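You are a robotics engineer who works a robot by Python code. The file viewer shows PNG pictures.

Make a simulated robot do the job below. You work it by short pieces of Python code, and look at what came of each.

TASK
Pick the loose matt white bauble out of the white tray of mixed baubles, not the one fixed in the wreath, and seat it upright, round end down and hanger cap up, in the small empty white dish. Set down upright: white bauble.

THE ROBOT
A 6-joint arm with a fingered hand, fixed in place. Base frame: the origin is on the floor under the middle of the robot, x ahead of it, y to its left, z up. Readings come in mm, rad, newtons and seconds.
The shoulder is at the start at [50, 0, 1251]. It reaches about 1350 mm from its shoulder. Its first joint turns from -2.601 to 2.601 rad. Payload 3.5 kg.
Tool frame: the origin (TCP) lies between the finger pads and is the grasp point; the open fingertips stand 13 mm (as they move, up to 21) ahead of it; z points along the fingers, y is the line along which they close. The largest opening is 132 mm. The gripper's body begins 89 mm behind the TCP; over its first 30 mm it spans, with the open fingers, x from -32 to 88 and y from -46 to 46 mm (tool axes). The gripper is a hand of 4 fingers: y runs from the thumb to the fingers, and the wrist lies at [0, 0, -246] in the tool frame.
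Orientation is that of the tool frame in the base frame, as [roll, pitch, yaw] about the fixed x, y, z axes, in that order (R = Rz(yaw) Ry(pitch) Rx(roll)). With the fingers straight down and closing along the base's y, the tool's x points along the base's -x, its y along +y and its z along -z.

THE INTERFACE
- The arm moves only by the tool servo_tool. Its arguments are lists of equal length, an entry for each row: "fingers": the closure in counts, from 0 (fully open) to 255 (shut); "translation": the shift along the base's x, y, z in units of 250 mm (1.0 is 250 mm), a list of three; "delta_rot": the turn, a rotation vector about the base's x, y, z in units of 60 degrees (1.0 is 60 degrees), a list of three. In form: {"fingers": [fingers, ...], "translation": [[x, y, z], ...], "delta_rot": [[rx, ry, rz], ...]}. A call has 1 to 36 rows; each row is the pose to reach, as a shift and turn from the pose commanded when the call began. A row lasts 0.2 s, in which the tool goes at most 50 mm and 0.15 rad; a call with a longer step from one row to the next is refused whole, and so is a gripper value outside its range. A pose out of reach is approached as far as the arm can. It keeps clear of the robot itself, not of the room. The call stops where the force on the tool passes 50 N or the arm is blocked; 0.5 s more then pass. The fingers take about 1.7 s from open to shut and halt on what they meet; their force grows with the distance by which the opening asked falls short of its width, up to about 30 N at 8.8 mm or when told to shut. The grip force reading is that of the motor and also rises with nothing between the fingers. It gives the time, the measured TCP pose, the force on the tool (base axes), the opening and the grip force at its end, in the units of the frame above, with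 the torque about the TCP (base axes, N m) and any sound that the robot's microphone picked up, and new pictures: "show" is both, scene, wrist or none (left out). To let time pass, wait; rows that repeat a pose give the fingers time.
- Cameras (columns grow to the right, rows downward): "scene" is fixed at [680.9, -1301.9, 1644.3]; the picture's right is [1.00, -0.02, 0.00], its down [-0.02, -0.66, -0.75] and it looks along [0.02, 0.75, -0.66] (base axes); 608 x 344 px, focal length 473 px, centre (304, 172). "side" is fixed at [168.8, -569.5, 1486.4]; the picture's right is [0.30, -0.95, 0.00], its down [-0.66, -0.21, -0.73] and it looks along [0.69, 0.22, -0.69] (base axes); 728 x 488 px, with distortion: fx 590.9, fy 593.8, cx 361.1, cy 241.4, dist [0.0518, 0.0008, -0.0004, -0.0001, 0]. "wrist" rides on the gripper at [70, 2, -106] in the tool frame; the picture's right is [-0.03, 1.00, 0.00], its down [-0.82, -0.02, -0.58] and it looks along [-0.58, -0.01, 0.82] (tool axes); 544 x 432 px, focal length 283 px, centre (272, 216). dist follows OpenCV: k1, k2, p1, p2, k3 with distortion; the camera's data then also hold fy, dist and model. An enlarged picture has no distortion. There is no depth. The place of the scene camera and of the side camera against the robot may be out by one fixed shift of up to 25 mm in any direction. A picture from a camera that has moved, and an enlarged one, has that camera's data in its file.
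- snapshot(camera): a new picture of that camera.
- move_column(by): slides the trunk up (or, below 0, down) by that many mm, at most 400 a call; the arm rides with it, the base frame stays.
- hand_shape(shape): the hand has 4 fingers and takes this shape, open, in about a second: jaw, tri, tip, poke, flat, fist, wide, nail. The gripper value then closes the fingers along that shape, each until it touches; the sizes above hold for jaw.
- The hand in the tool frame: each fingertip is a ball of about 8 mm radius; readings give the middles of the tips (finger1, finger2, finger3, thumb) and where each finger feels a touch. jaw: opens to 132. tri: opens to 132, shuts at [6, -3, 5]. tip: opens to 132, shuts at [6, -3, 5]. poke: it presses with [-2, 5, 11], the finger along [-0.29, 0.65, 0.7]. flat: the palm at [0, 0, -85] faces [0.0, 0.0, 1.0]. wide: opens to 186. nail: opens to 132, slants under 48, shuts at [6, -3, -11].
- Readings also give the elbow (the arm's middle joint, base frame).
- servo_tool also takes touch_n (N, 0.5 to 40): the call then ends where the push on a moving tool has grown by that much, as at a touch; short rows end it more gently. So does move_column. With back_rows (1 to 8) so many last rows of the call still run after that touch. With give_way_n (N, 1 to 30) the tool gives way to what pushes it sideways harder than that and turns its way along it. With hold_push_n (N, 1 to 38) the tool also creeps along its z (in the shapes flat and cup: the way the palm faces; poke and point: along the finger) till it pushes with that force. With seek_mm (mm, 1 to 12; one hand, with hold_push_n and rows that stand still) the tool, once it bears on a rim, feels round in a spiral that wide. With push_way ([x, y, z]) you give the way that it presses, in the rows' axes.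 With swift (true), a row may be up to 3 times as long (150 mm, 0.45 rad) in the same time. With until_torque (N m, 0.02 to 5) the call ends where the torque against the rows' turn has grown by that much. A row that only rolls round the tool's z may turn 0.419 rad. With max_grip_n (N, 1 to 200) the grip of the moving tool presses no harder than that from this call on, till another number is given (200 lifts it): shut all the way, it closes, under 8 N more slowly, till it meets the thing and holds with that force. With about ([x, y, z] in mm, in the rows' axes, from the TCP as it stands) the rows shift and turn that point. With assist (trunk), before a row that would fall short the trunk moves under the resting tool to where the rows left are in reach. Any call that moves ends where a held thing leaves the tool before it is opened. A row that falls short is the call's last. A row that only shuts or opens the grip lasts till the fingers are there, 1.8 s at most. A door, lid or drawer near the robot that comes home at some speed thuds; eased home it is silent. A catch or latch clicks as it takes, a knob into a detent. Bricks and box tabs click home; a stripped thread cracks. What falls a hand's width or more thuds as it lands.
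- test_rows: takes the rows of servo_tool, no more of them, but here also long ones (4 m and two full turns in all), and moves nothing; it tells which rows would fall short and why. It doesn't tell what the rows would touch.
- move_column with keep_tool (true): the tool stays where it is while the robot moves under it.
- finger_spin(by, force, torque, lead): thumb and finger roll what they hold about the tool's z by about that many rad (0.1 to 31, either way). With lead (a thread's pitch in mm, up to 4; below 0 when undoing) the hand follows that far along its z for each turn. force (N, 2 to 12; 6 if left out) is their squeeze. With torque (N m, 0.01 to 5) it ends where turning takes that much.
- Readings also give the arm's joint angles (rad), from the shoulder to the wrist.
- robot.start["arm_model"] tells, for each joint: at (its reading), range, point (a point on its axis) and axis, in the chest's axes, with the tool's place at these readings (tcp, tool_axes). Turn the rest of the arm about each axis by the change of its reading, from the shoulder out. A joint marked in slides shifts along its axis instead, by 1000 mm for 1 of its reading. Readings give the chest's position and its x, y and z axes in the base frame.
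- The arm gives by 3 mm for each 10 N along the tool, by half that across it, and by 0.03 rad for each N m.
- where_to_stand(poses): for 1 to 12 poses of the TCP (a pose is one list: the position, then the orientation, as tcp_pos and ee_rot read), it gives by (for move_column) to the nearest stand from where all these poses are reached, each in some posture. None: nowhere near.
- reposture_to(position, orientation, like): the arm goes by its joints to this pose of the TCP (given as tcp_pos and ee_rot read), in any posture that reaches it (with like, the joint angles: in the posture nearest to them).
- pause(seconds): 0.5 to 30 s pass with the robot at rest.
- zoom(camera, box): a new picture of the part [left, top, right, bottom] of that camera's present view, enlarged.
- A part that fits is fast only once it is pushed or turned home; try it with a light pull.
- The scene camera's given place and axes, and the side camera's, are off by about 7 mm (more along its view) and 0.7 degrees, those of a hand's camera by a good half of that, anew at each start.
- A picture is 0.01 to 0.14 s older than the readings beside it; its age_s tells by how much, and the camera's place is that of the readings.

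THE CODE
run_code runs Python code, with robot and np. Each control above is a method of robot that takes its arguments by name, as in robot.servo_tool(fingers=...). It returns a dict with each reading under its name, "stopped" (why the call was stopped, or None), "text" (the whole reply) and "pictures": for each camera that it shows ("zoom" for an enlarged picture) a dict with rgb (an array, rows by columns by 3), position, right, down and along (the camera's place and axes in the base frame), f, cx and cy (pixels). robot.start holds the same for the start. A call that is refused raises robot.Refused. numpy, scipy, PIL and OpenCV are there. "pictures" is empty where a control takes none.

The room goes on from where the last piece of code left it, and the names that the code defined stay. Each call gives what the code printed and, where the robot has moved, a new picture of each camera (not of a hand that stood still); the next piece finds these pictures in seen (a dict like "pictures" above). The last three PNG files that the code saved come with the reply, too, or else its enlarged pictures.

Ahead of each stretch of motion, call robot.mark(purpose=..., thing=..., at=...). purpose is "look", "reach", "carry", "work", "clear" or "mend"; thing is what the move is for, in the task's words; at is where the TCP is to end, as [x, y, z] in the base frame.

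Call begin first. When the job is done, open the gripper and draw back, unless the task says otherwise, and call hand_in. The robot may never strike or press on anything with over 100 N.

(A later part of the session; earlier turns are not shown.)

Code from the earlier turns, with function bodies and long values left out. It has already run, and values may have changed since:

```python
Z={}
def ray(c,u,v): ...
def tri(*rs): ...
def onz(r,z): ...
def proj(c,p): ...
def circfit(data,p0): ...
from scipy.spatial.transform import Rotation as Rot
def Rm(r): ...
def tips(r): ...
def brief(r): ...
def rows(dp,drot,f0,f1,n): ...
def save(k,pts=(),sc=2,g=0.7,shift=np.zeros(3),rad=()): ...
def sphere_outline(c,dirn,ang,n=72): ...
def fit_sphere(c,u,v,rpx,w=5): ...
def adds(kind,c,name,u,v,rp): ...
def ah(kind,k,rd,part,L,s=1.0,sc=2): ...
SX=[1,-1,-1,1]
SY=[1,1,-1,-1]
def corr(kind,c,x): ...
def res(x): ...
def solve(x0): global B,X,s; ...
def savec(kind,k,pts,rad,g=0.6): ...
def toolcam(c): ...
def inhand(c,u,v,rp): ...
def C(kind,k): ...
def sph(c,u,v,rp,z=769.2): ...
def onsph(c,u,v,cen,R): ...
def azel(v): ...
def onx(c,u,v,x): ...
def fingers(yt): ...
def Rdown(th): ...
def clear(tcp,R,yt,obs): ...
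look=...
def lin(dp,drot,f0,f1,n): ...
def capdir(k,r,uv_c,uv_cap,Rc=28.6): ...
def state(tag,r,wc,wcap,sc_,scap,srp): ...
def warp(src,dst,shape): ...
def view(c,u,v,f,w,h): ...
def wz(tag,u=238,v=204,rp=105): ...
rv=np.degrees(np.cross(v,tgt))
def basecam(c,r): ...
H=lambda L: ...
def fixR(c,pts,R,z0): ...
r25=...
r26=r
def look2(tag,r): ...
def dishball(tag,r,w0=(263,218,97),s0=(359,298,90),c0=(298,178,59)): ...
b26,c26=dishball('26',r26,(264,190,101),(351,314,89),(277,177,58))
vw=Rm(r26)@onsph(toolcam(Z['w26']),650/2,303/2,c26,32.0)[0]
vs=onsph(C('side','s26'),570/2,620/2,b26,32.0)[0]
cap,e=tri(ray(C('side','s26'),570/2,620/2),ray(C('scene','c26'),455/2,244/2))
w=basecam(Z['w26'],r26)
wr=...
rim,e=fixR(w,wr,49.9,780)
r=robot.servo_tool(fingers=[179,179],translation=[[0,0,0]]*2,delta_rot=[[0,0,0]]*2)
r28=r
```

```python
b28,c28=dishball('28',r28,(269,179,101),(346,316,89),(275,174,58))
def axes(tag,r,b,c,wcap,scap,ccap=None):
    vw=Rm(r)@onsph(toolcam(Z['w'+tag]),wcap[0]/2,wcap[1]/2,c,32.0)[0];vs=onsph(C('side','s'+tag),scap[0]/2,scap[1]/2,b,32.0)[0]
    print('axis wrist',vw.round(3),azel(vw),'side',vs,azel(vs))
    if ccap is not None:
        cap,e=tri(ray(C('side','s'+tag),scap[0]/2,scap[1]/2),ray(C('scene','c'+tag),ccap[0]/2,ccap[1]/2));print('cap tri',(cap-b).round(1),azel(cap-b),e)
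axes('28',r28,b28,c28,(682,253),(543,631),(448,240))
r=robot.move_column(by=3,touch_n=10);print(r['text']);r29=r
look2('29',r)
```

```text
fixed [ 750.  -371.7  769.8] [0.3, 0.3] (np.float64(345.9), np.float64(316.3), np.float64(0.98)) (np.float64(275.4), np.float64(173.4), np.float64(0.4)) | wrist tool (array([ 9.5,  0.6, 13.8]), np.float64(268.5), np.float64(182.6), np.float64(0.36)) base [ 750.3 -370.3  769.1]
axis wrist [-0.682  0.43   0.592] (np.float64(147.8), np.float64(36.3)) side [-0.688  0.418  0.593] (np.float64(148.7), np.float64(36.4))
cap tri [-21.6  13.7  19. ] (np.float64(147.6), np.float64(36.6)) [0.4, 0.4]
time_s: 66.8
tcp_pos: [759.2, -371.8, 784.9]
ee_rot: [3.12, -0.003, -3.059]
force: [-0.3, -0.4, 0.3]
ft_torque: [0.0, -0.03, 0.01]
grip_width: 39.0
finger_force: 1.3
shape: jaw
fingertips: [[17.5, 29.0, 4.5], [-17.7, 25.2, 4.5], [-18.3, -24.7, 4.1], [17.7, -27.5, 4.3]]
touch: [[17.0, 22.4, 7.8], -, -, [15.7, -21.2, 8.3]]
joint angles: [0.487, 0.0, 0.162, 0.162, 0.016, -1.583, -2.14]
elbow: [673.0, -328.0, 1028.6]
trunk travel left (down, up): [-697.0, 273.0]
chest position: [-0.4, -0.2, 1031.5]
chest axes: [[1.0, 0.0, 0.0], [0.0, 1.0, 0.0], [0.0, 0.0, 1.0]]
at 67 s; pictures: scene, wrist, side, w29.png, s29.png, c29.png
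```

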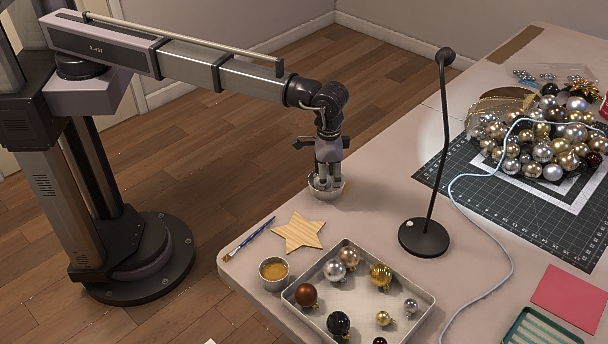

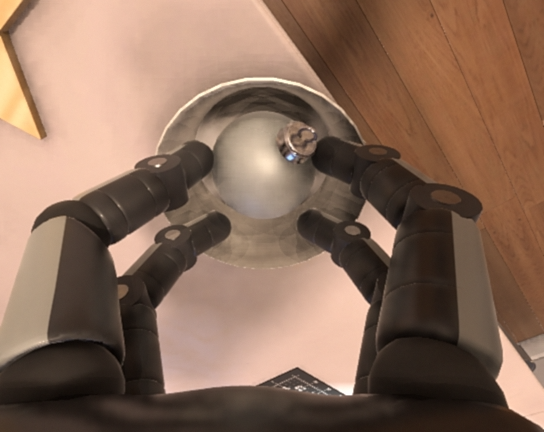

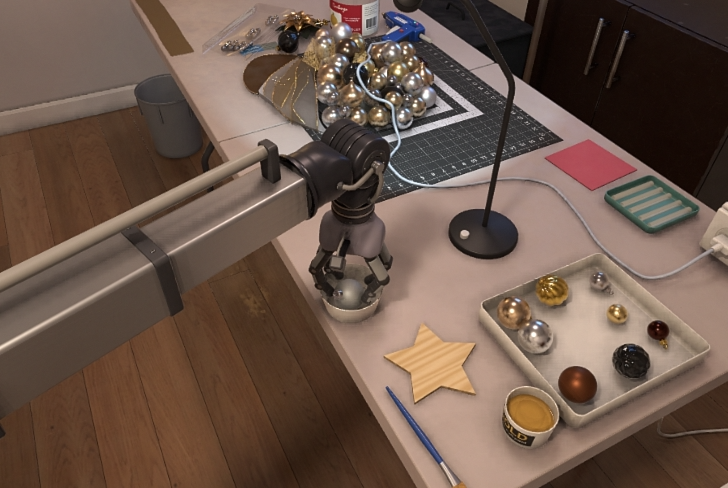

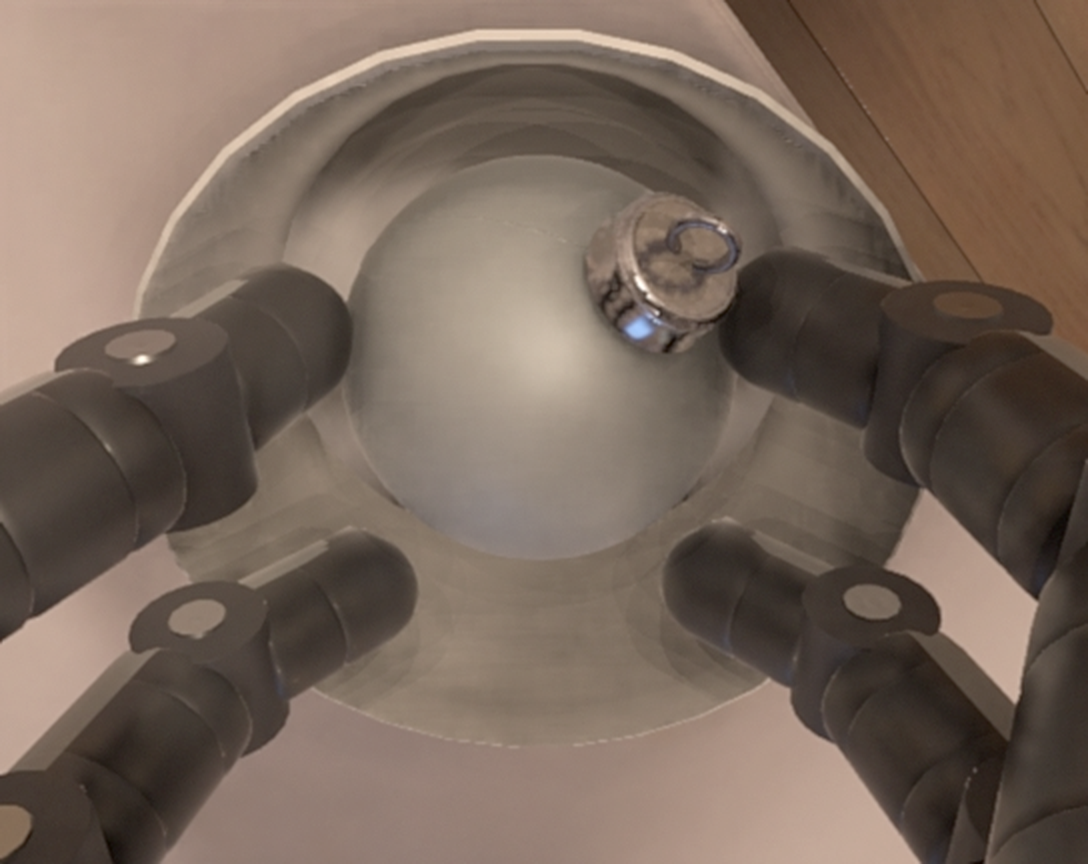

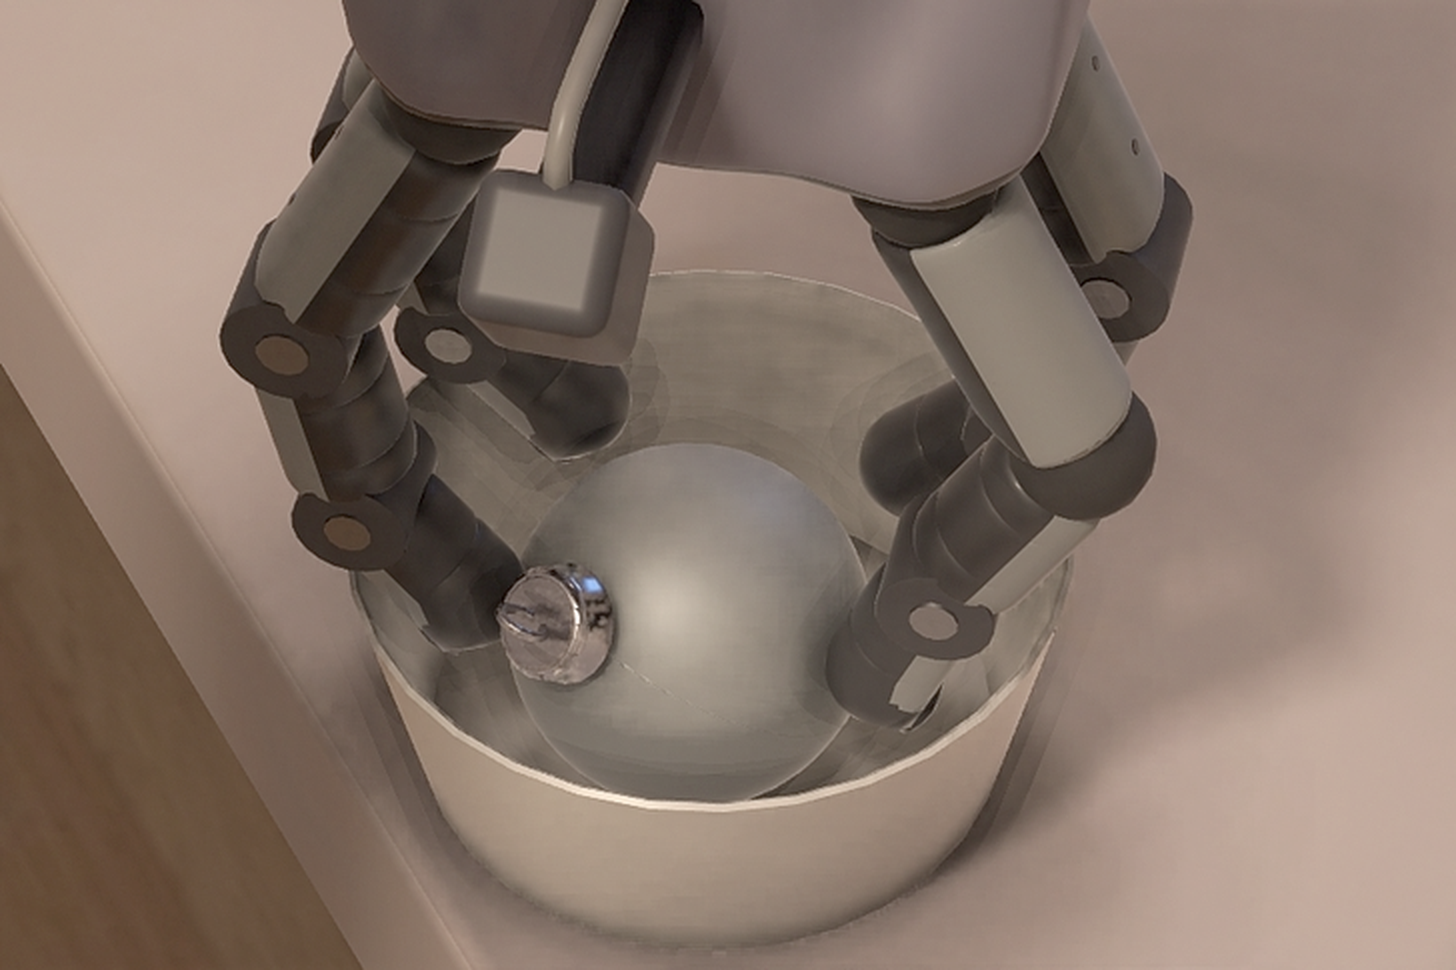

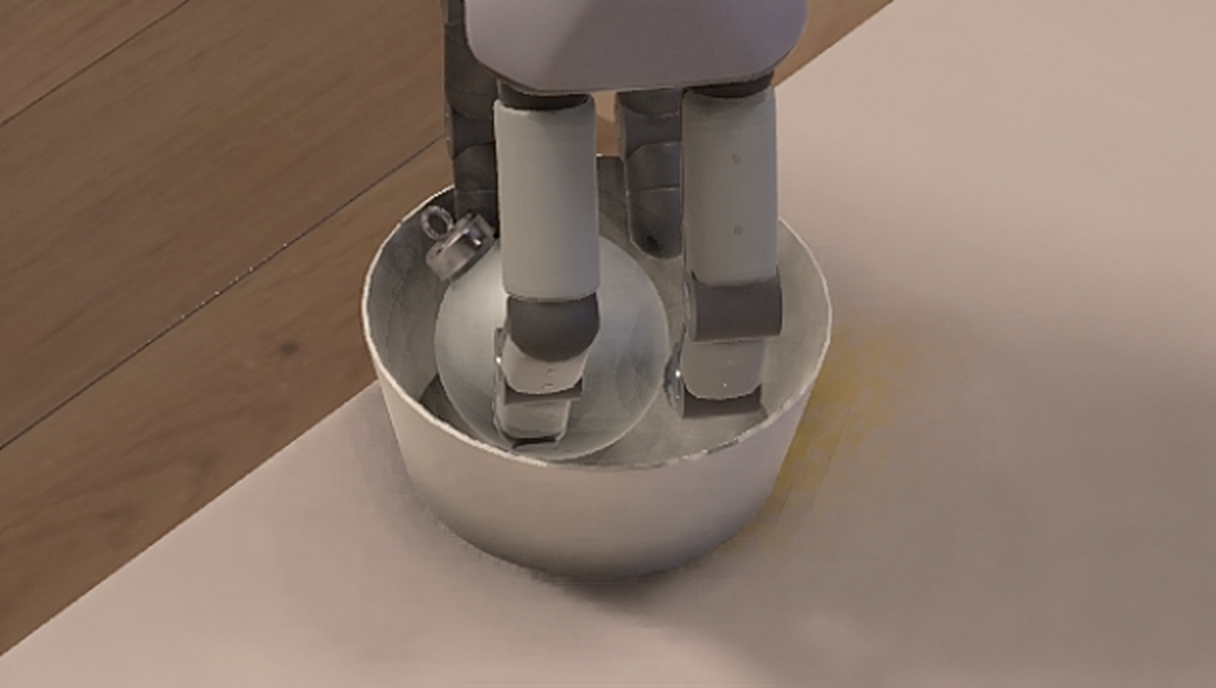

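```python
b29,c29=dishball('29',r29,(270,182,100),(345,312,89),(276,171,58))
axes('29',r29,b29,c29,(685,256),(542,620),(451,235))
w=basecam(Z['w29'],r29)
wr=H([(136,300),(163,228),(218,157),(287,100),(378,56),(476,31),(580,31),(680,55),(768,98),(840,155),(895,222),(530,746),(400,728),(660,728),(320,692),(750,688)])
rim,e=fixR(w,wr,49.9,780);print('rim',rim,e)
tcp29=np.array(r29['tcp_pos']);ball=tcp29+Rm(r29)@c29;print('ball - rim',ball-rim)
def Rpose(psi,gam):  # tool +x toward azimuth psi, top of the hand leaning toward +x by gam
    return Rdown(psi-90)@Rot.from_euler('y',-gam,degrees=True).as_matrix()
print((Rpose(148,12)@[0,0,-1]).round(2),azel(Rpose(148,12)@[0,0,-1]))
def rimclear(tcp,R,yt,cen):
    P,rr=fingers(yt);P=tcp+P@R.T-cen
    d=np.hypot(np.hypot(P[:,0],P[:,1])-46.3,np.maximum(P[:,2],0)+np.minimum(P[:,2],0)*0.0)-8.3
    return [round(float(x.min()),1) for x in d.reshape(4,-1)]
ZB=769.2
def vpose(P,psi,gam,a,z0,lat=0):
    R=Rpose(psi,gam);u=np.array([np.cos(np.radians(psi)),np.sin(np.radians(psi)),0]);tipmid=R@[18,0,5.2]
    t=np.r_[P[:2],0]+a*u-np.r_[tipmid[:2],0];t[2]=z0+246*(1-np.cos(np.radians(gam)))
    h=t[2]+tipmid[2]-ZB;return t,R,h,np.sqrt(32.9**2-a*a-h*h)
rimc=np.r_[rim[:2],779.6];z0=785.2
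P=rimc+5*np.array([np.cos(np.radians(148)),np.sin(np.radians(148)),0])
for psi,gam,a in [(185,0,8.7),(176,0,11),(167,0,13),(157,0,15),(148,0,16.5),(148,4,18),(148,8,19.3),(148,12,20.6)]:
    t,R,h,yt=vpose(P,psi,gam,a,z0);f=t+R@[-18,yt,5.2]
    print(psi,gam,a,'h',round(h,1),'yt',round(yt,1),'front gap',round(np.linalg.norm(f-np.r_[P[:2],ZB])-32.9,1),'rim',rimclear(t,R,yt,rimc))
```

```text
fixed [ 750.3 -371.3  770.6] [0.3, 0.3] (np.float64(344.8), np.float64(313.1), np.float64(0.88)) (np.float64(275.9), np.float64(171.6), np.float64(0.27)) | wrist tool (array([ 9.1,  0.9, 14.9]), np.float64(269.7), np.float64(182.1), np.float64(0.38)) base [ 750.  -371.3  770.1]
axis wrist [-0.674  0.434  0.598] (np.float64(147.2), np.float64(36.7)) side [-0.675  0.417  0.608] (np.float64(148.3), np.float64(37.5))
cap tri [-21.2  13.6  19.4] (np.float64(147.3), np.float64(37.6)) [0.3, 0.3]
rim [ 759.7 -371.5  778.5] [ 0.   0.2 -0.  -0.1 -0.2 -0.  -0.  -0.1 -0.1  0.1  0.4  0.   0.3  0.
 -0.1 -0.4]
ball - rim [-9.71418978  0.16291428 -8.44972784]
[-0.18  0.11  0.98] (np.float64(148.0), np.float64(78.0))
185 0 8.7 h 10.8 yt 29.8 front gap 9.0 rim [0.7, -3.1, 0.9, 5.0]
176 0 11 h 10.8 yt 29.1 front gap 6.9 rim [0.9, -1.0, 2.2, 4.2]
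167 0 13 h 10.8 yt 28.2 front gap 5.1 rim [1.1, 1.0, 3.2, 3.4]
157 0 15 h 10.8 yt 27.2 front gap 3.1 rim [1.5, 2.9, 4.0, 2.5]
148 0 16.5 h 10.8 yt 26.3 front gap 1.6 rim [1.8, 4.5, 4.5, 1.8]
148 4 18 h 10.2 yt 25.6 front gap 0.8 rim [1.0, 6.7, 6.7, 1.0]
148 8 19.3 h 10.7 yt 24.4 front gap 0.4 rim [1.1, 10.0, 10.0, 1.1]
148 12 20.6 h 12.5 yt 22.4 front gap 0.5 rim [2.5, 14.5, 14.5, 2.5]
at 67 s; pictures: none, as the robot has not moved
```

```python
path=[(185,0,8.9),(176,0,11),(167,0,13),(157,0,15),(148,0,16.5),(148,4,18),(148,8,19.3),(148,12,20.6)]
for dx,dy in [(-9.7,0.2),(-8,0.5),(-7,1),(-6.5,1.5),(-6,0.5),(-7,2.5)]:
    P=rimc+[dx,dy,0];out=[]
    for psi,gam,a in path:
        t,R,h,yt=vpose(P,psi,gam,a,z0);c=rimclear(t,R,yt,rimc);out.append((min(c),'1 2 3 T'.split()[int(np.argmin(c))]))
    print((dx,dy),out,'end rho',round(np.hypot(dx+23*np.cos(np.radians(328)),dy+23*np.sin(np.radians(328))),1))
```

```text
(-9.7, 0.2) [(0.2, '1'), (0.2, 'T'), (-1.0, 'T'), (-2.2, 'T'), (-2.9, 'T'), (-3.7, 'T'), (-3.4, 'T'), (-1.9, 'T')] end rho 15.5
(-8, 0.5) [(-0.1, '2'), (1.2, 'T'), (0.1, 'T'), (-0.9, 'T'), (-1.5, 'T'), (-2.4, 'T'), (-2.1, 'T'), (-0.7, 'T')] end rho 16.4
(-7, 1) [(-0.8, '2'), (1.3, '1'), (1.0, 'T'), (-0.0, 'T'), (-0.7, 'T'), (-1.5, 'T'), (-1.3, 'T'), (0.2, 'T')] end rho 16.8
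(-6.5, 1.5) [(-1.3, '2'), (0.8, '2'), (1.5, '1'), (0.5, 'T'), (-0.2, 'T'), (-1.0, 'T'), (-0.8, 'T'), (0.6, 'T')] end rho 16.8
(-6, 0.5) [(-0.8, '2'), (1.2, '2'), (1.2, 'T'), (0.4, 'T'), (-0.1, 'T'), (-0.9, 'T'), (-0.6, 'T'), (0.8, 'T')] end rho 17.9
(-7, 2.5) [(-1.9, '2'), (0.2, '1'), (0.6, '1'), (0.6, 'T'), (-0.2, 'T'), (-1.1, 'T'), (-0.9, 'T'), (0.4, 'T')] end rho 15.8
at 67 s; pictures: none, as the robot has not moved
```

```python
d=np.array([2.7,1.1,0])/250
r=robot.servo_tool(fingers=[179,179,170,170],translation=[(d*.5).tolist(),d.tolist(),d.tolist(),d.tolist()],delta_rot=[[0,0,0]]*4);print(r['text']);r30=r
look2('30',r)
```

```text
time_s: 68.3
tcp_pos: [762.8, -370.1, 786.7]
ee_rot: [3.12, -0.003, -3.059]
force: [-0.1, -0.1, 0.6]
mean force: [-0.08, -0.22, 0.04]
ft_torque: [-0.01, 0.01, 0.01]
grip_width: 43.3
finger_force: 0.0
shape: jaw
fingertips: [[18.3, 30.3, 4.3], [-18.3, 28.7, 5.1], [-18.1, -28.7, 5.4], [17.8, -29.9, 4.7]]
joint angles: [0.483, 0.0, 0.162, 0.162, 0.016, -1.583, -2.138]
elbow: [678.9, -330.2, 1032.0]
joints allow a turn about the tool's z of: [5.061, -0.873]
trunk travel left (down, up): [-697.0, 273.0]
chest position: [0.6, -0.3, 1032.1]
chest axes: [[1.0, 0.0, 0.0], [0.0, 1.0, 0.0], [0.0, 0.0, 1.0]]
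at 69 s; pictures: scene, wrist, side, w30.png, s30.png, c30.png
```

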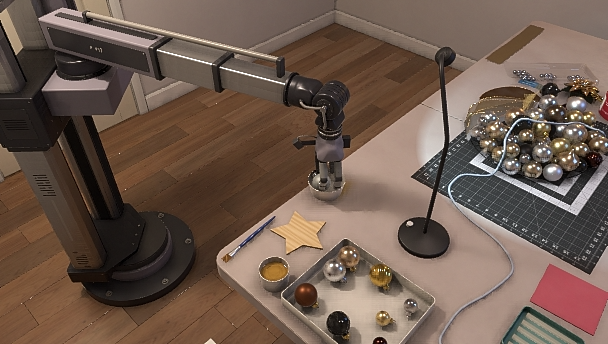

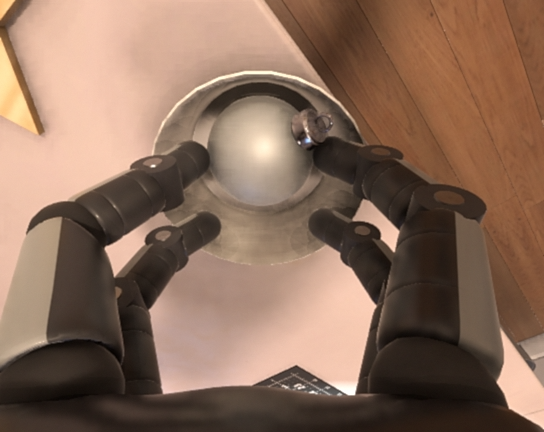

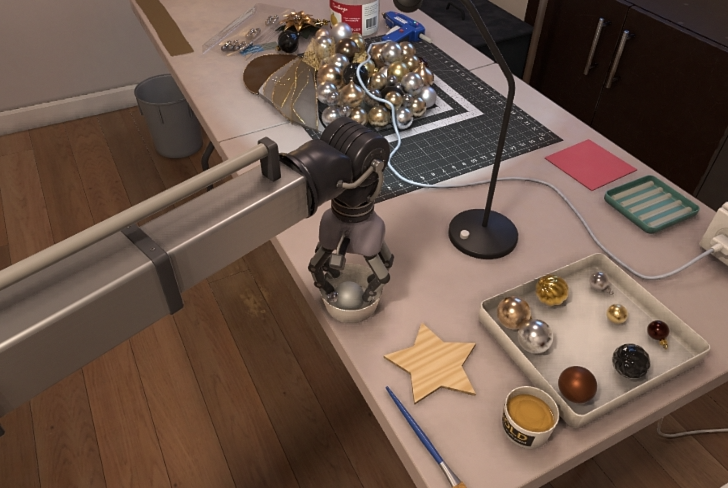

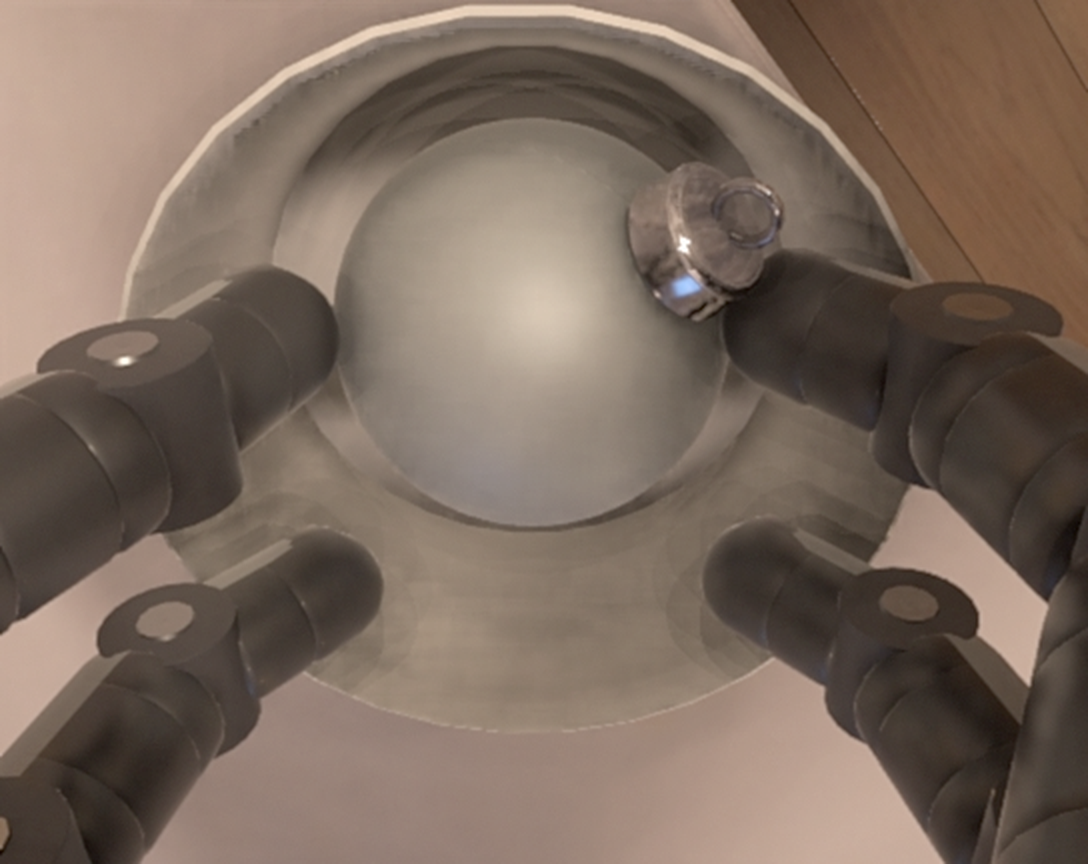

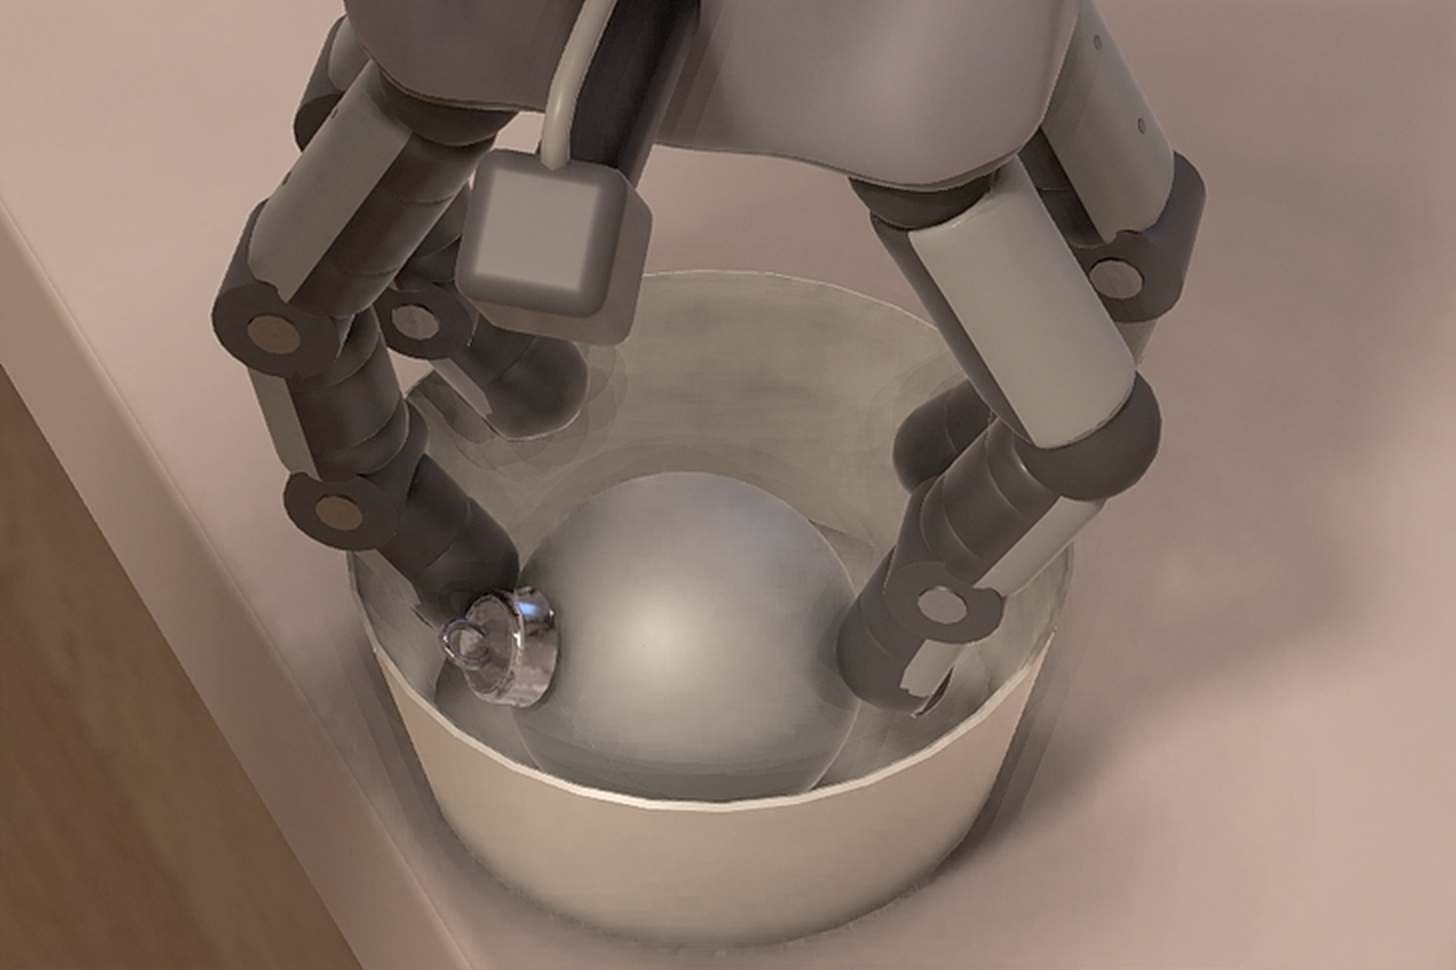

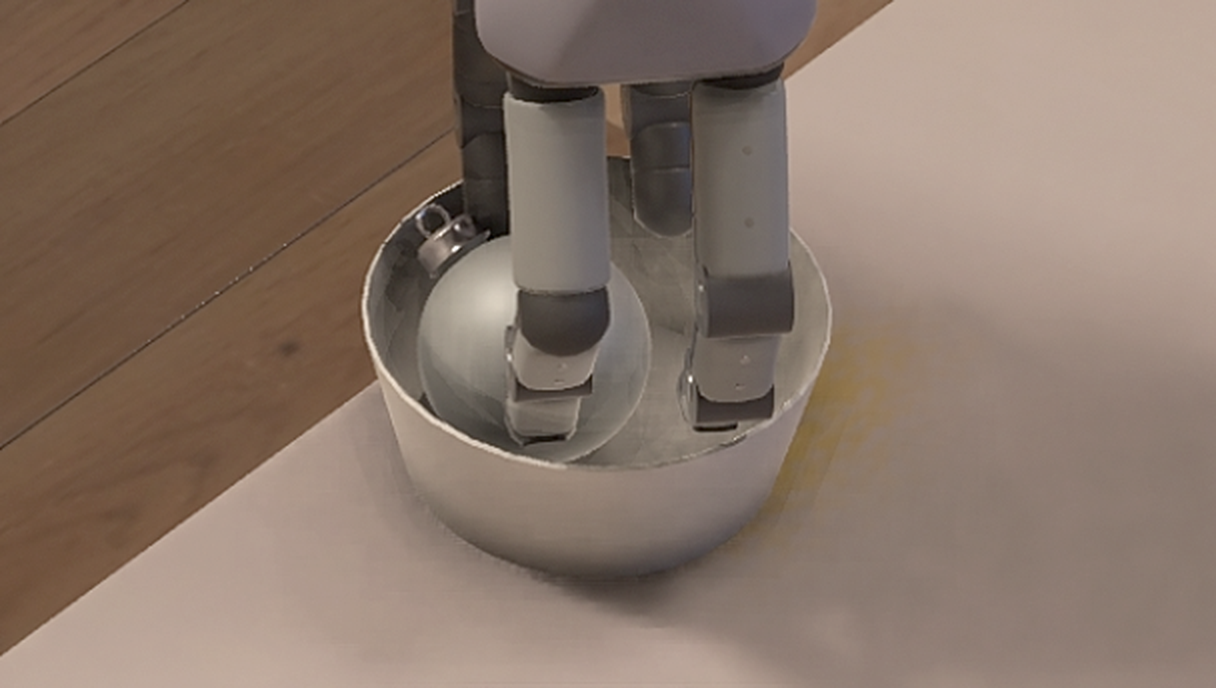

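```python
b30,c30=dishball('30',r30,(266,161,100),(343,326,89),(267,175,58))
axes('30',r30,b30,c30,(732,228),(492,645),(444,236))
w=basecam(Z['w30'],r30)
wr=H([(124,290),(152,207),(207,135),(279,76),(370,30),(470,7),(573,7),(673,31),(762,74),(834,134),(888,205),(530,733),(400,716),(660,715),(320,680),(750,672)])
rim,e=fixR(w,wr,49.9,780);print('rim',rim,e)
ball=np.array(r30['tcp_pos'])+Rm(r30)@c30;print('ball - rim',ball-rim)
print('tip gaps',[round(np.linalg.norm(np.array(t)-c30)-32.9,1) for t in r30['fingertips']])
```

```text
fixed [ 746.5 -371.8  769.3] [0.3, 0.3] (np.float64(342.2), np.float64(326.6), np.float64(1.01)) (np.float64(267.1), np.float64(174.7), np.float64(0.45)) | wrist tool (array([12.7,  0.2, 17.3]), np.float64(266.6), np.float64(165.0), np.float64(0.26)) base [ 750.  -370.6  769.4]
axis wrist [-0.599  0.637  0.485] (np.float64(133.2), np.float64(29.0)) side [-0.605  0.64   0.473] (np.float64(133.4), np.float64(28.2))
cap tri [-18.5  20.9  14.4] (np.float64(131.5), np.float64(27.3)) [0.3, 0.3]
rim [ 761.3 -370.7  779.6] [ 0.   0.3  0.  -0.1 -0.1 -0.1 -0.  -0.1  0.   0.   0.1 -0.   0.2  0.3
 -0.4 -0.3]
ball - rim [-11.25566006   0.11951291 -10.15347121]
tip gaps [np.float64(0.4), np.float64(10.9), np.float64(11.0), np.float64(0.1)]
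at 69 s; pictures: none, as the robot has not moved
```

```python
robot.mark(purpose='mend',thing='loose matt white bauble',at=[762.5,-370.0,816.0])
r=robot.move_column(by=30,touch_n=4);print(r['text']);r31=r
look('31',r,sbox=[305,240,400,325],cbox=[290,155,365,210],wbox=[120,30,410,260])
```

```text
time_s: 71.1
tcp_pos: [762.8, -369.4, 815.1]
ee_rot: [3.12, -0.003, -3.059]
force: [0.2, -0.9, -0.3]
ft_torque: [-0.03, -0.01, -0.02]
grip_width: 43.4
finger_force: 0.0
shape: jaw
fingertips: [[18.3, 30.3, 4.3], [-18.4, 30.1, 4.3], [-17.8, -30.1, 4.5], [17.8, -29.9, 4.7]]
joint angles: [0.483, 0.0, 0.162, 0.162, 0.016, -1.583, -2.138]
elbow: [674.4, -328.8, 1062.5]
trunk travel left (down, up): [-727.0, 243.0]
chest position: [-0.0, 1.3, 1062.7]
chest axes: [[1.0, 0.0, 0.0], [0.0, 1.0, 0.0], [0.0, 0.0, 1.0]]
at 71 s; pictures: scene, wrist, side, w31.png, s31.png, c31.png
```

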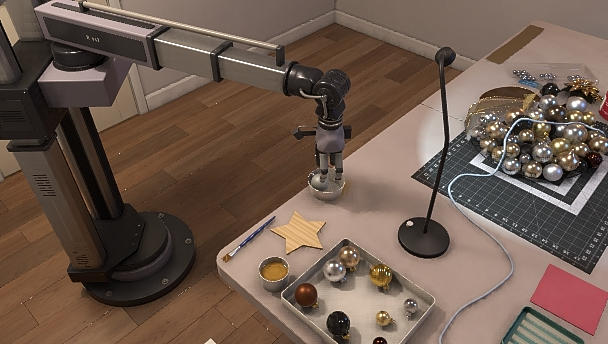

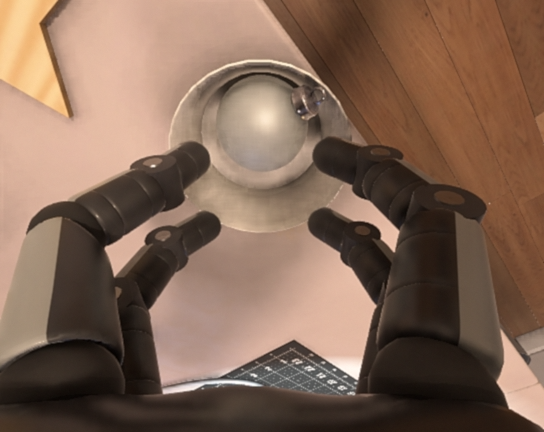

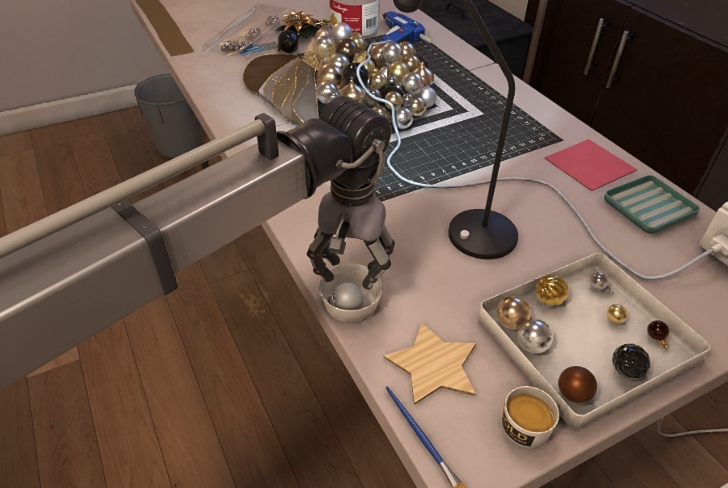

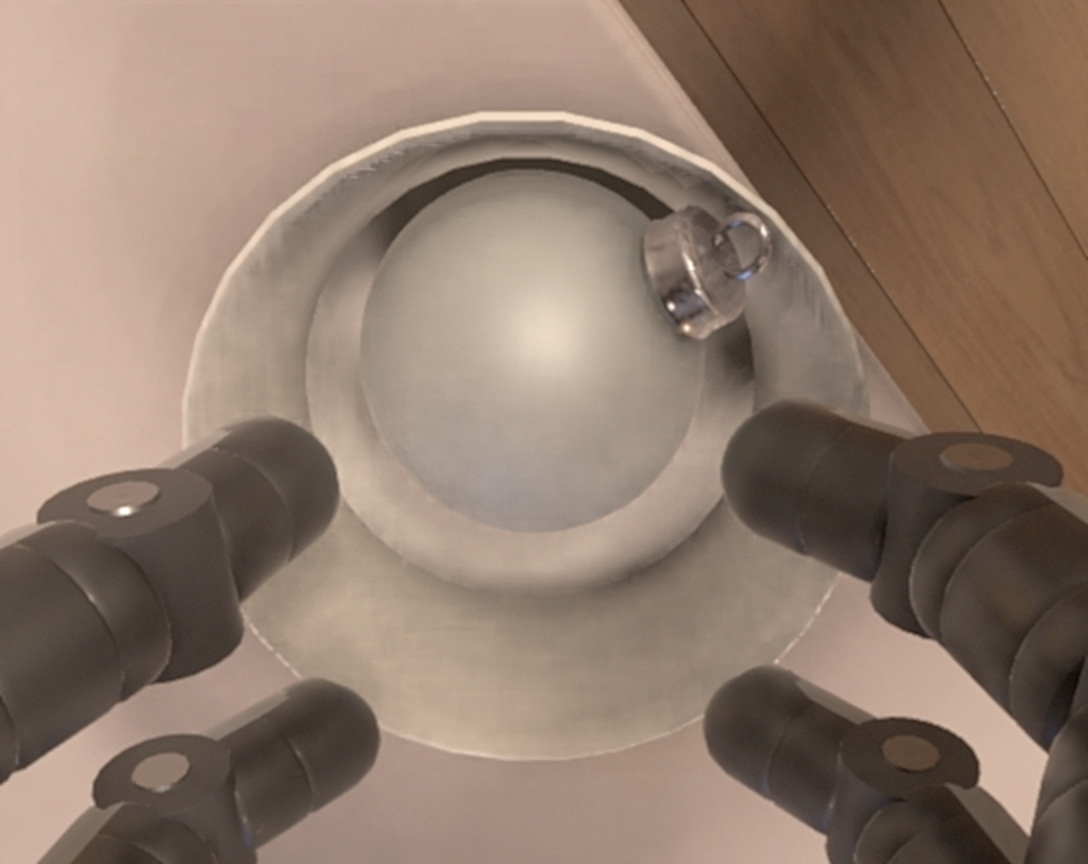

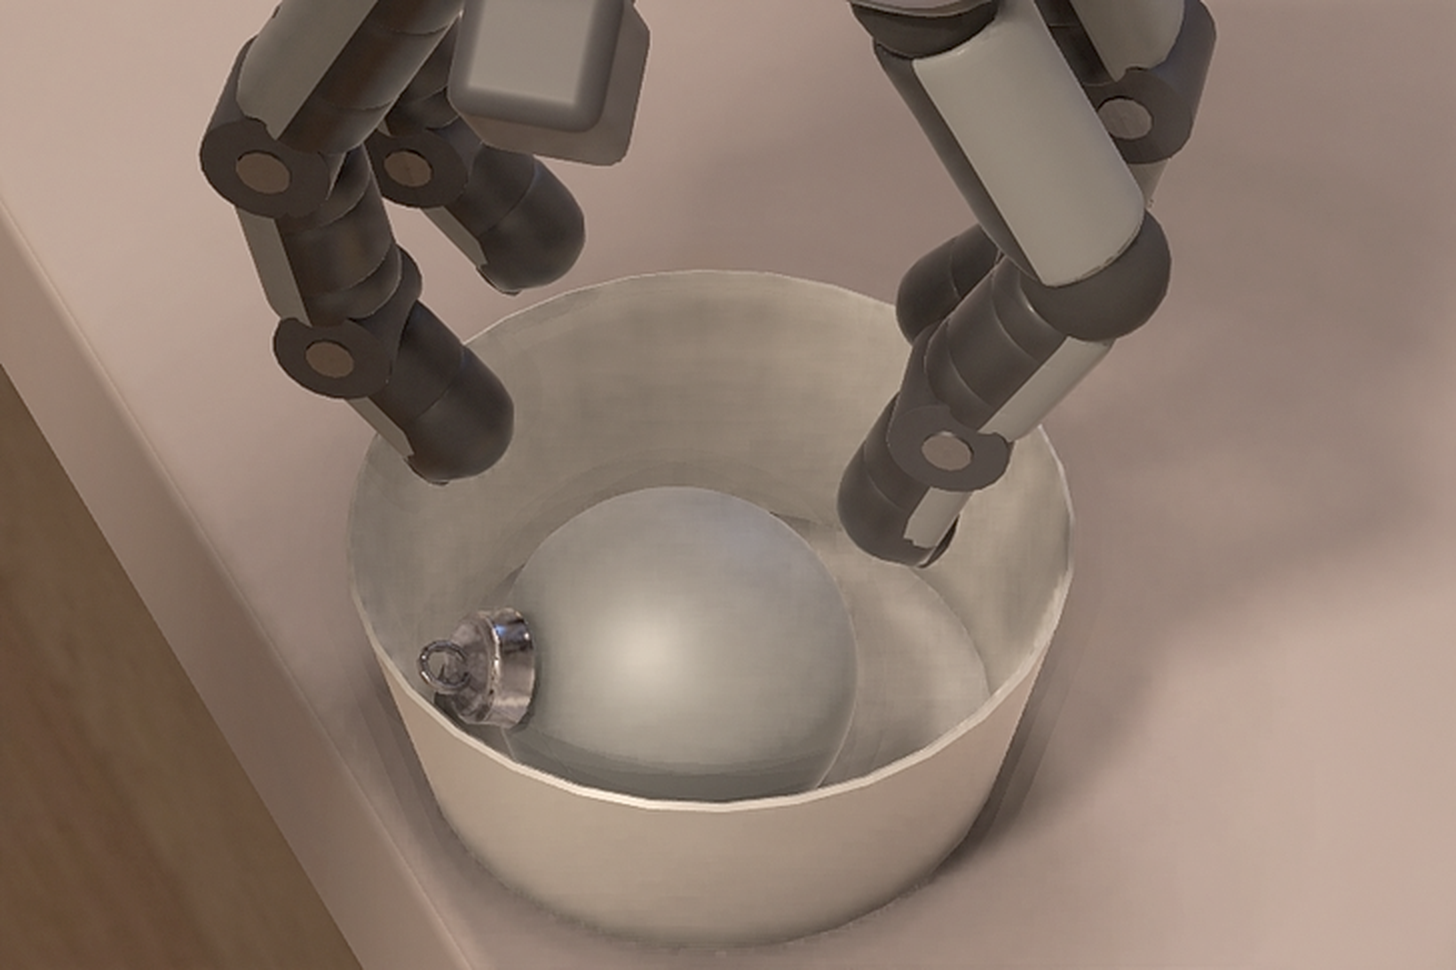

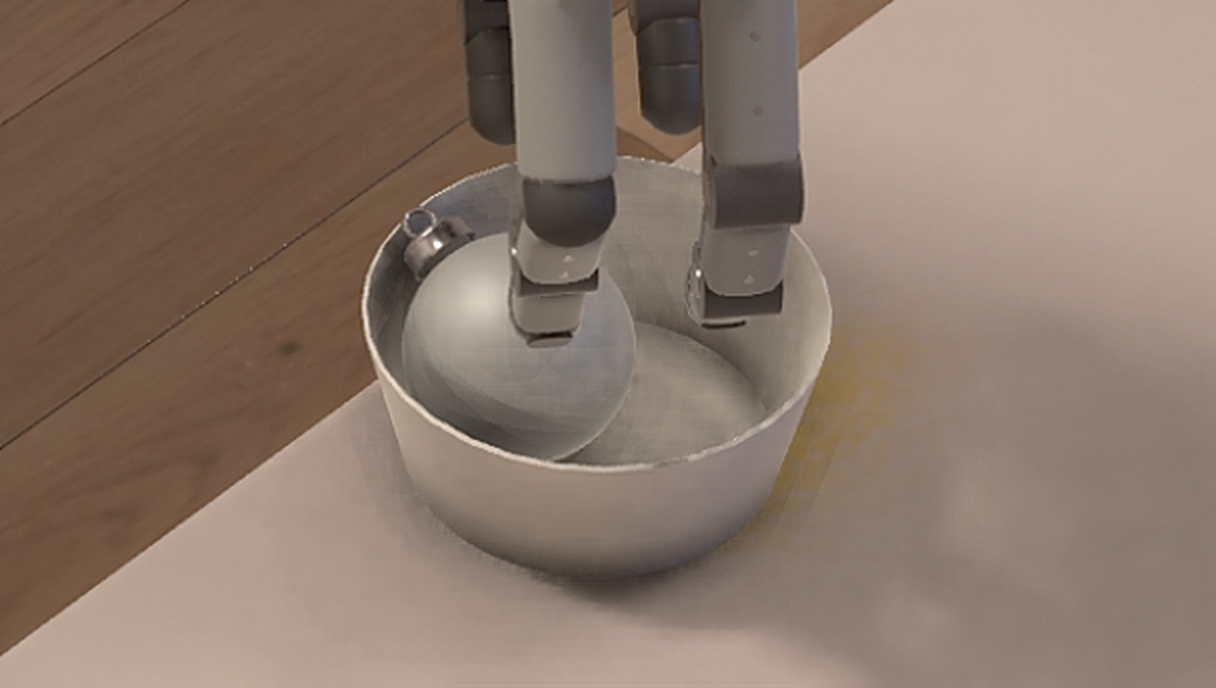

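```python
b31,c31=dishball('31',r31,(266,173,88),(339,333,89),(259,174,58))
axes('31',r31,b31,c31,(717,265),(467,668),(432,238))
w=basecam(Z['w31'],r31)
wr=H([(182,408),(192,340),(222,272),(270,210),(330,162),(402,128),(482,112),(562,112),(642,129),(715,163),(777,210),(824,268),(530,760),(400,739),(660,735),(280,655),(815,612)])
rim,e=fixR(w,wr,49.9,780);print('rim',rim,e)
ball=np.array(r31['tcp_pos'])+Rm(r31)@c31;print('ball',ball,'ball - rim',ball-rim)
sr=H([(347,540),(1076,540),(710,269),(715,811),(600,798),(825,794),(490,756),(930,751),(400,345+83),(1020,395+5)][:8]);cr=H([(362,312),(832,312),(598,469),(450,430),(740,436),(400,224),(480,174),(800,243)])
rf=circfit([(C('side','s31'),sr),(C('scene','c31'),cr)],[760,-371,780,50]);print('fixed rim',rf,'ball - rim',b31-rf[0][:3])
def fingers(yt):
    yts=np.broadcast_to(yt,(4,));out=[]
    for i in range(4):
        y=yts[i]
        if i<3:
            dy=np.interp(y,[17,21.5,30.5,36,74],[33.5,38,45.2,49.3,76]);dz=np.interp(y,[17,21.5,30.5,36,74],[-9.3,-10,-11.5,-12,-16.5])
            py=np.interp(y,[17,36,74],[43,54.9,66]);pz=np.interp(y,[17,36,74],[-41,-45.7,-49])
        else:
            dy=np.interp(y,[17,21.5,30.5,36,74],[27,31,37.9,41.8,74]);dz=-15.8;py=np.interp(y,[17,36,74],[42,53,66]);pz=-44
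        P=np.array([[18*SX[i],SY[i]*y,5.0],[18*SX[i],SY[i]*dy,dz],[18*SX[i],SY[i]*py,pz],[18*SX[i],SY[i]*34,-89]])
        out+=[(P[k]+(P[k+1]-P[k])*t,(8,8.7,10)[k]) for k in range(3) for t in np.linspace(0,1,12)]+[(P[1]+[sx,0,0],8.5) for sx in(-2.5,2.5)]
    return np.array([p for p,_ in out]),np.array([r for _,r in out])
def rimclear(tcp,R,yt,cen):
    P,rr=fingers(yt);P=tcp+P@R.T-cen;rho=np.hypot(P[:,0],P[:,1]);z=P[:,2]
    zz=np.minimum(z,0);rin=46.3+0.22*zz;rout=49.9+0.22*zz
    d=np.hypot(np.maximum(np.maximum(rin-rho,rho-rout),0),np.maximum(z,0))-rr
    return [round(float(x.min()),1) for x in d.reshape(4,-1)]
print('model at the light touch of step 25',rimclear(np.array(r25['tcp_pos']),Rm(r25),[28.4,23.2,27.9,25.2],np.array([759.9,-370.4,778.6])))
print('model at step 26',rimclear(np.array(r26['tcp_pos']),Rm(r26),[30.4,27.9,28.1,31.2],np.array([759.7,-370.9,778.9])))
print('model at step 30',rimclear(np.array(r30['tcp_pos']),Rm(r30),[30.3,28.7,28.7,29.9],np.array([761.3,-370.7,779.6])))
```

```text
fixed [ 743.3 -371.4  769.3] [0.2, 0.2] (np.float64(337.2), np.float64(334.4), np.float64(0.71)) (np.float64(259.5), np.float64(174.5), np.float64(0.9)) | wrist tool (array([20.7,  0.3, 42.8]), np.float64(267.6), np.float64(177.1), np.float64(1.21)) base [ 741.9 -369.9  772.4]
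axis wrist [-0.529  0.67   0.521] (np.float64(128.3), np.float64(31.4)) side [-0.586  0.712  0.386] (np.float64(129.5), np.float64(22.7))
cap tri [-17.7  23.3  11.5] (np.float64(127.2), np.float64(21.5)) [0.3, 0.3]
rim [ 760.4 -370.1  778.9] [-0.1  0.2  0.2  0.1  0.1 -0.  -0.3 -0.2 -0.1  0.   0.2  0.3  0.1  0.6
 -0.1 -0.7 -0.3]
ball [ 741.94176232 -369.89845457  772.37874693] ball - rim [-18.45823768   0.20154543  -6.52125307]
fixed rim (array([ 759.3, -371.2,  780.7,   49.5]), array([-0.2,  0.6, -0.1,  0.6,  0.4,  0.2,  0.2,  0. , -0.1,  0.8, -0.3,
       -0.7, -0.7, -0.3, -0.1, -0.2])) ball - rim [-16.   -0.2 -11.4]
model at the light touch of step 25 [-0.5, 2.0, -0.7, 5.6]
model at step 26 [-1.0, 0.6, -0.3, 0.9]
model at step 30 [2.7, 2.5, 2.3, 4.5]
at 71 s; pictures: none, as the robot has not moved
```

```python
print(inhand(Z['w31'],266,175,86))
from scipy.optimize import minimize
Pb=np.array([-16.0,-0.2,-10.4]);O=np.zeros(3)
def unit(az,el): az,el=np.radians([az,el]);return np.array([np.cos(az)*np.cos(el),np.sin(az)*np.cos(el),np.sin(el)])
capv=unit(128,22)
def capclear(tcp,R,yt,Pb,capv):
    P,rr=fingers(yt);P=tcp+P@R.T-Pb;al=P@capv;la=np.linalg.norm(P-al[:,None]*capv,axis=1)
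    d1=np.hypot(np.maximum(la-8.5,0),np.maximum(np.maximum(24-al,al-32),0))-rr
    d2=np.linalg.norm(P-35.5*capv,axis=1)-4-rr
    return float(min(d1.min(),d2.min()))
def rimc2(tcp,R,yt):
    P,rr=fingers(yt);P=tcp+P@R.T;rho=np.hypot(P[:,0],P[:,1]);z=P[:,2];zz=np.minimum(z,0)
    d=np.hypot(np.maximum(np.maximum(46.3+0.22*zz-rho,rho-49.9-0.22*zz),0),np.maximum(z,0))-rr
    return d.reshape(4,-1).min(1)-[0,0,0,1]
def Rfull(psi,gam,dl): return Rpose(psi,gam)@Rot.from_euler('x',dl,degrees=True).as_matrix()
def ev(x,psi,mode):
    gam,dl,a,h=x;R=Rfull(psi,gam,dl)
    if mode=='4': cx=0;off=abs(h);yc=np.sqrt(max(32.9**2-18**2-h*h,1))
    else: cx=(18 if mode=='A' else -18)-a;off=np.hypot(a,h);yc=np.sqrt(max(32.9**2-off**2,1))
    tcp=Pb-R@[cx,0,5+h];yo=yc+1.5
    # the descent is vertical: bauble clearance on the way
    P,rr=fingers(yo);Q=tcp+P@R.T-Pb;dball=min((np.linalg.norm(Q+[0,0,dz],axis=1)-rr-24.9).min() for dz in(0,3,6,10))
    return off,rimc2(tcp,R,yo).min(),min(capclear(tcp+[0,0,dz],R,y,Pb,capv) for y in(yo,yc-2) for dz in(0,6,12)),dball,R,tcp,yo
rows_=[]
for mode in 'AB4':
    for psi in range(0,360,12):
        def f(x):
            off,rc,cc,db,R,_,_=ev(x,psi,mode);tilt=np.degrees(np.arccos(-R[2,2]))
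            return off+0.05*tilt+6*max(0.8-rc,0)+3*max(1.5-cc,0)+6*max(1.0-db,0)
        best=min((minimize(f,[g,0,0,10],method='Nelder-Mead',options=dict(maxfev=260,initial_simplex=np.array([g,0,0,10])+np.vstack([np.zeros(4),np.diag([6,6,2,2])]))) for g in(-12,12)),key=lambda s:s.fun)
        e=ev(best.x,psi,mode);rows_.append((round(best.fun,1),mode,psi,best.x.round(1).tolist(),[round(float(v),1) for v in e[:4]],azel(-e[4][:,2])))
for mode in 'AB4':
    for q in sorted([q for q in rows_ if q[1]==mode])[:7]: print(q)
```

```text
(array([18.7, -0.1, 46.4]), np.float64(266.8), np.float64(179.9), np.float64(0.23))
(np.float64(9.8), 'A', 336, [2.2, -12.3, 0.4, 9.2], [9.2, 0.8, 4.9, 1.4], (np.float64(56.1), np.float64(77.5)))
(np.float64(10.0), 'A', 0, [3.0, -1.7, 2.6, 9.5], [9.8, 0.8, 1.5, 1.4], (np.float64(29.5), np.float64(86.6)))
(np.float64(10.0), 'A', 348, [3.9, -6.9, 0.4, 9.6], [9.6, 0.8, 1.6, 1.4], (np.float64(48.8), np.float64(82.0)))
(np.float64(10.4), 'A', 324, [5.4, -15.4, -3.0, 9.1], [9.6, 0.8, 10.6, 1.4], (np.float64(35.1), np.float64(73.7)))
(np.float64(10.9), 'A', 264, [30.8, -21.8, -4.1, 8.1], [9.0, 0.8, 9.2, 1.4], (np.float64(-58.0), np.float64(52.9)))
(np.float64(11.1), 'A', 300, [34.1, -20.3, -4.4, 8.0], [9.2, 0.8, 17.1, 1.4], (np.float64(-26.6), np.float64(51.0)))
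(np.float64(11.2), 'A', 180, [10.3, -0.6, -4.6, 9.6], [10.6, 0.8, 3.7, 1.4], (np.float64(-176.5), np.float64(79.7)))
(np.float64(10.9), 'B', 180, [-0.2, 0.3, -2.0, 10.7], [10.9, 0.8, 2.3, 1.4], (np.float64(54.2), np.float64(89.7)))
(np.float64(11.6), 'B', 168, [-1.9, 4.3, -0.4, 11.4], [11.4, 0.8, 1.5, 1.4], (np.float64(54.8), np.float64(85.3)))
(np.float64(11.7), 'B', 0, [-10.4, -0.2, 4.8, 10.1], [11.2, 0.8, 3.7, 1.4], (np.float64(178.8), np.float64(79.6)))
(np.float64(11.9), 'B', 192, [-19.3, -3.5, -2.1, 10.7], [10.9, 0.8, 1.5, 1.4], (np.float64(1.4), np.float64(70.4)))
(np.float64(11.9), 'B', 348, [-4.8, -4.3, 1.5, 11.5], [11.6, 0.8, 7.1, 1.4], (np.float64(126.2), np.float64(83.6)))
(np.float64(12.2), 'B', 84, [-21.3, 16.5, 3.0, 10.5], [10.9, 0.8, 7.0, 1.4], (np.float64(-56.8), np.float64(63.3)))
(np.float64(12.2), 'B', 156, [-18.5, 7.8, 0.7, 11.2], [11.2, 0.8, 4.0, 1.4], (np.float64(-0.6), np.float64(70.0)))
(np.float64(11.1), '4', 324, [13.7, -10.3, 2.7, 10.2], [10.2, 0.8, 3.1, 1.2], (np.float64(1.5), np.float64(72.9)))
(np.float64(11.3), '4', 312, [9.9, -12.5, 5.0, 10.5], [10.5, 0.8, 7.9, 1.2], (np.float64(4.2), np.float64(74.2)))
(np.float64(11.9), '4', 132, [-11.6, 12.4, 2.0, 11.0], [11.0, 0.8, 7.8, 1.2], (np.float64(-0.3), np.float64(73.1)))
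(np.float64(12.2), '4', 300, [5.8, -13.3, 2.9, 11.4], [11.4, 0.8, 3.4, 1.2], (np.float64(6.8), np.float64(75.5)))
(np.float64(12.3), '4', 120, [-7.5, 14.1, -3.8, 11.5], [11.5, 0.8, 3.8, 1.2], (np.float64(2.5), np.float64(74.1)))
(np.float64(12.5), '4', 144, [-15.0, 8.6, -2.1, 11.6], [11.6, 0.8, 3.1, 1.2], (np.float64(-5.6), np.float64(72.7)))
(np.float64(13.4), '4', 216, [-6.0, -12.2, 1.6, 12.7], [12.7, 0.8, 1.5, 1.1], (np.float64(-28.4), np.float64(76.4)))
at 71 s; pictures: none, as the robot has not moved
```

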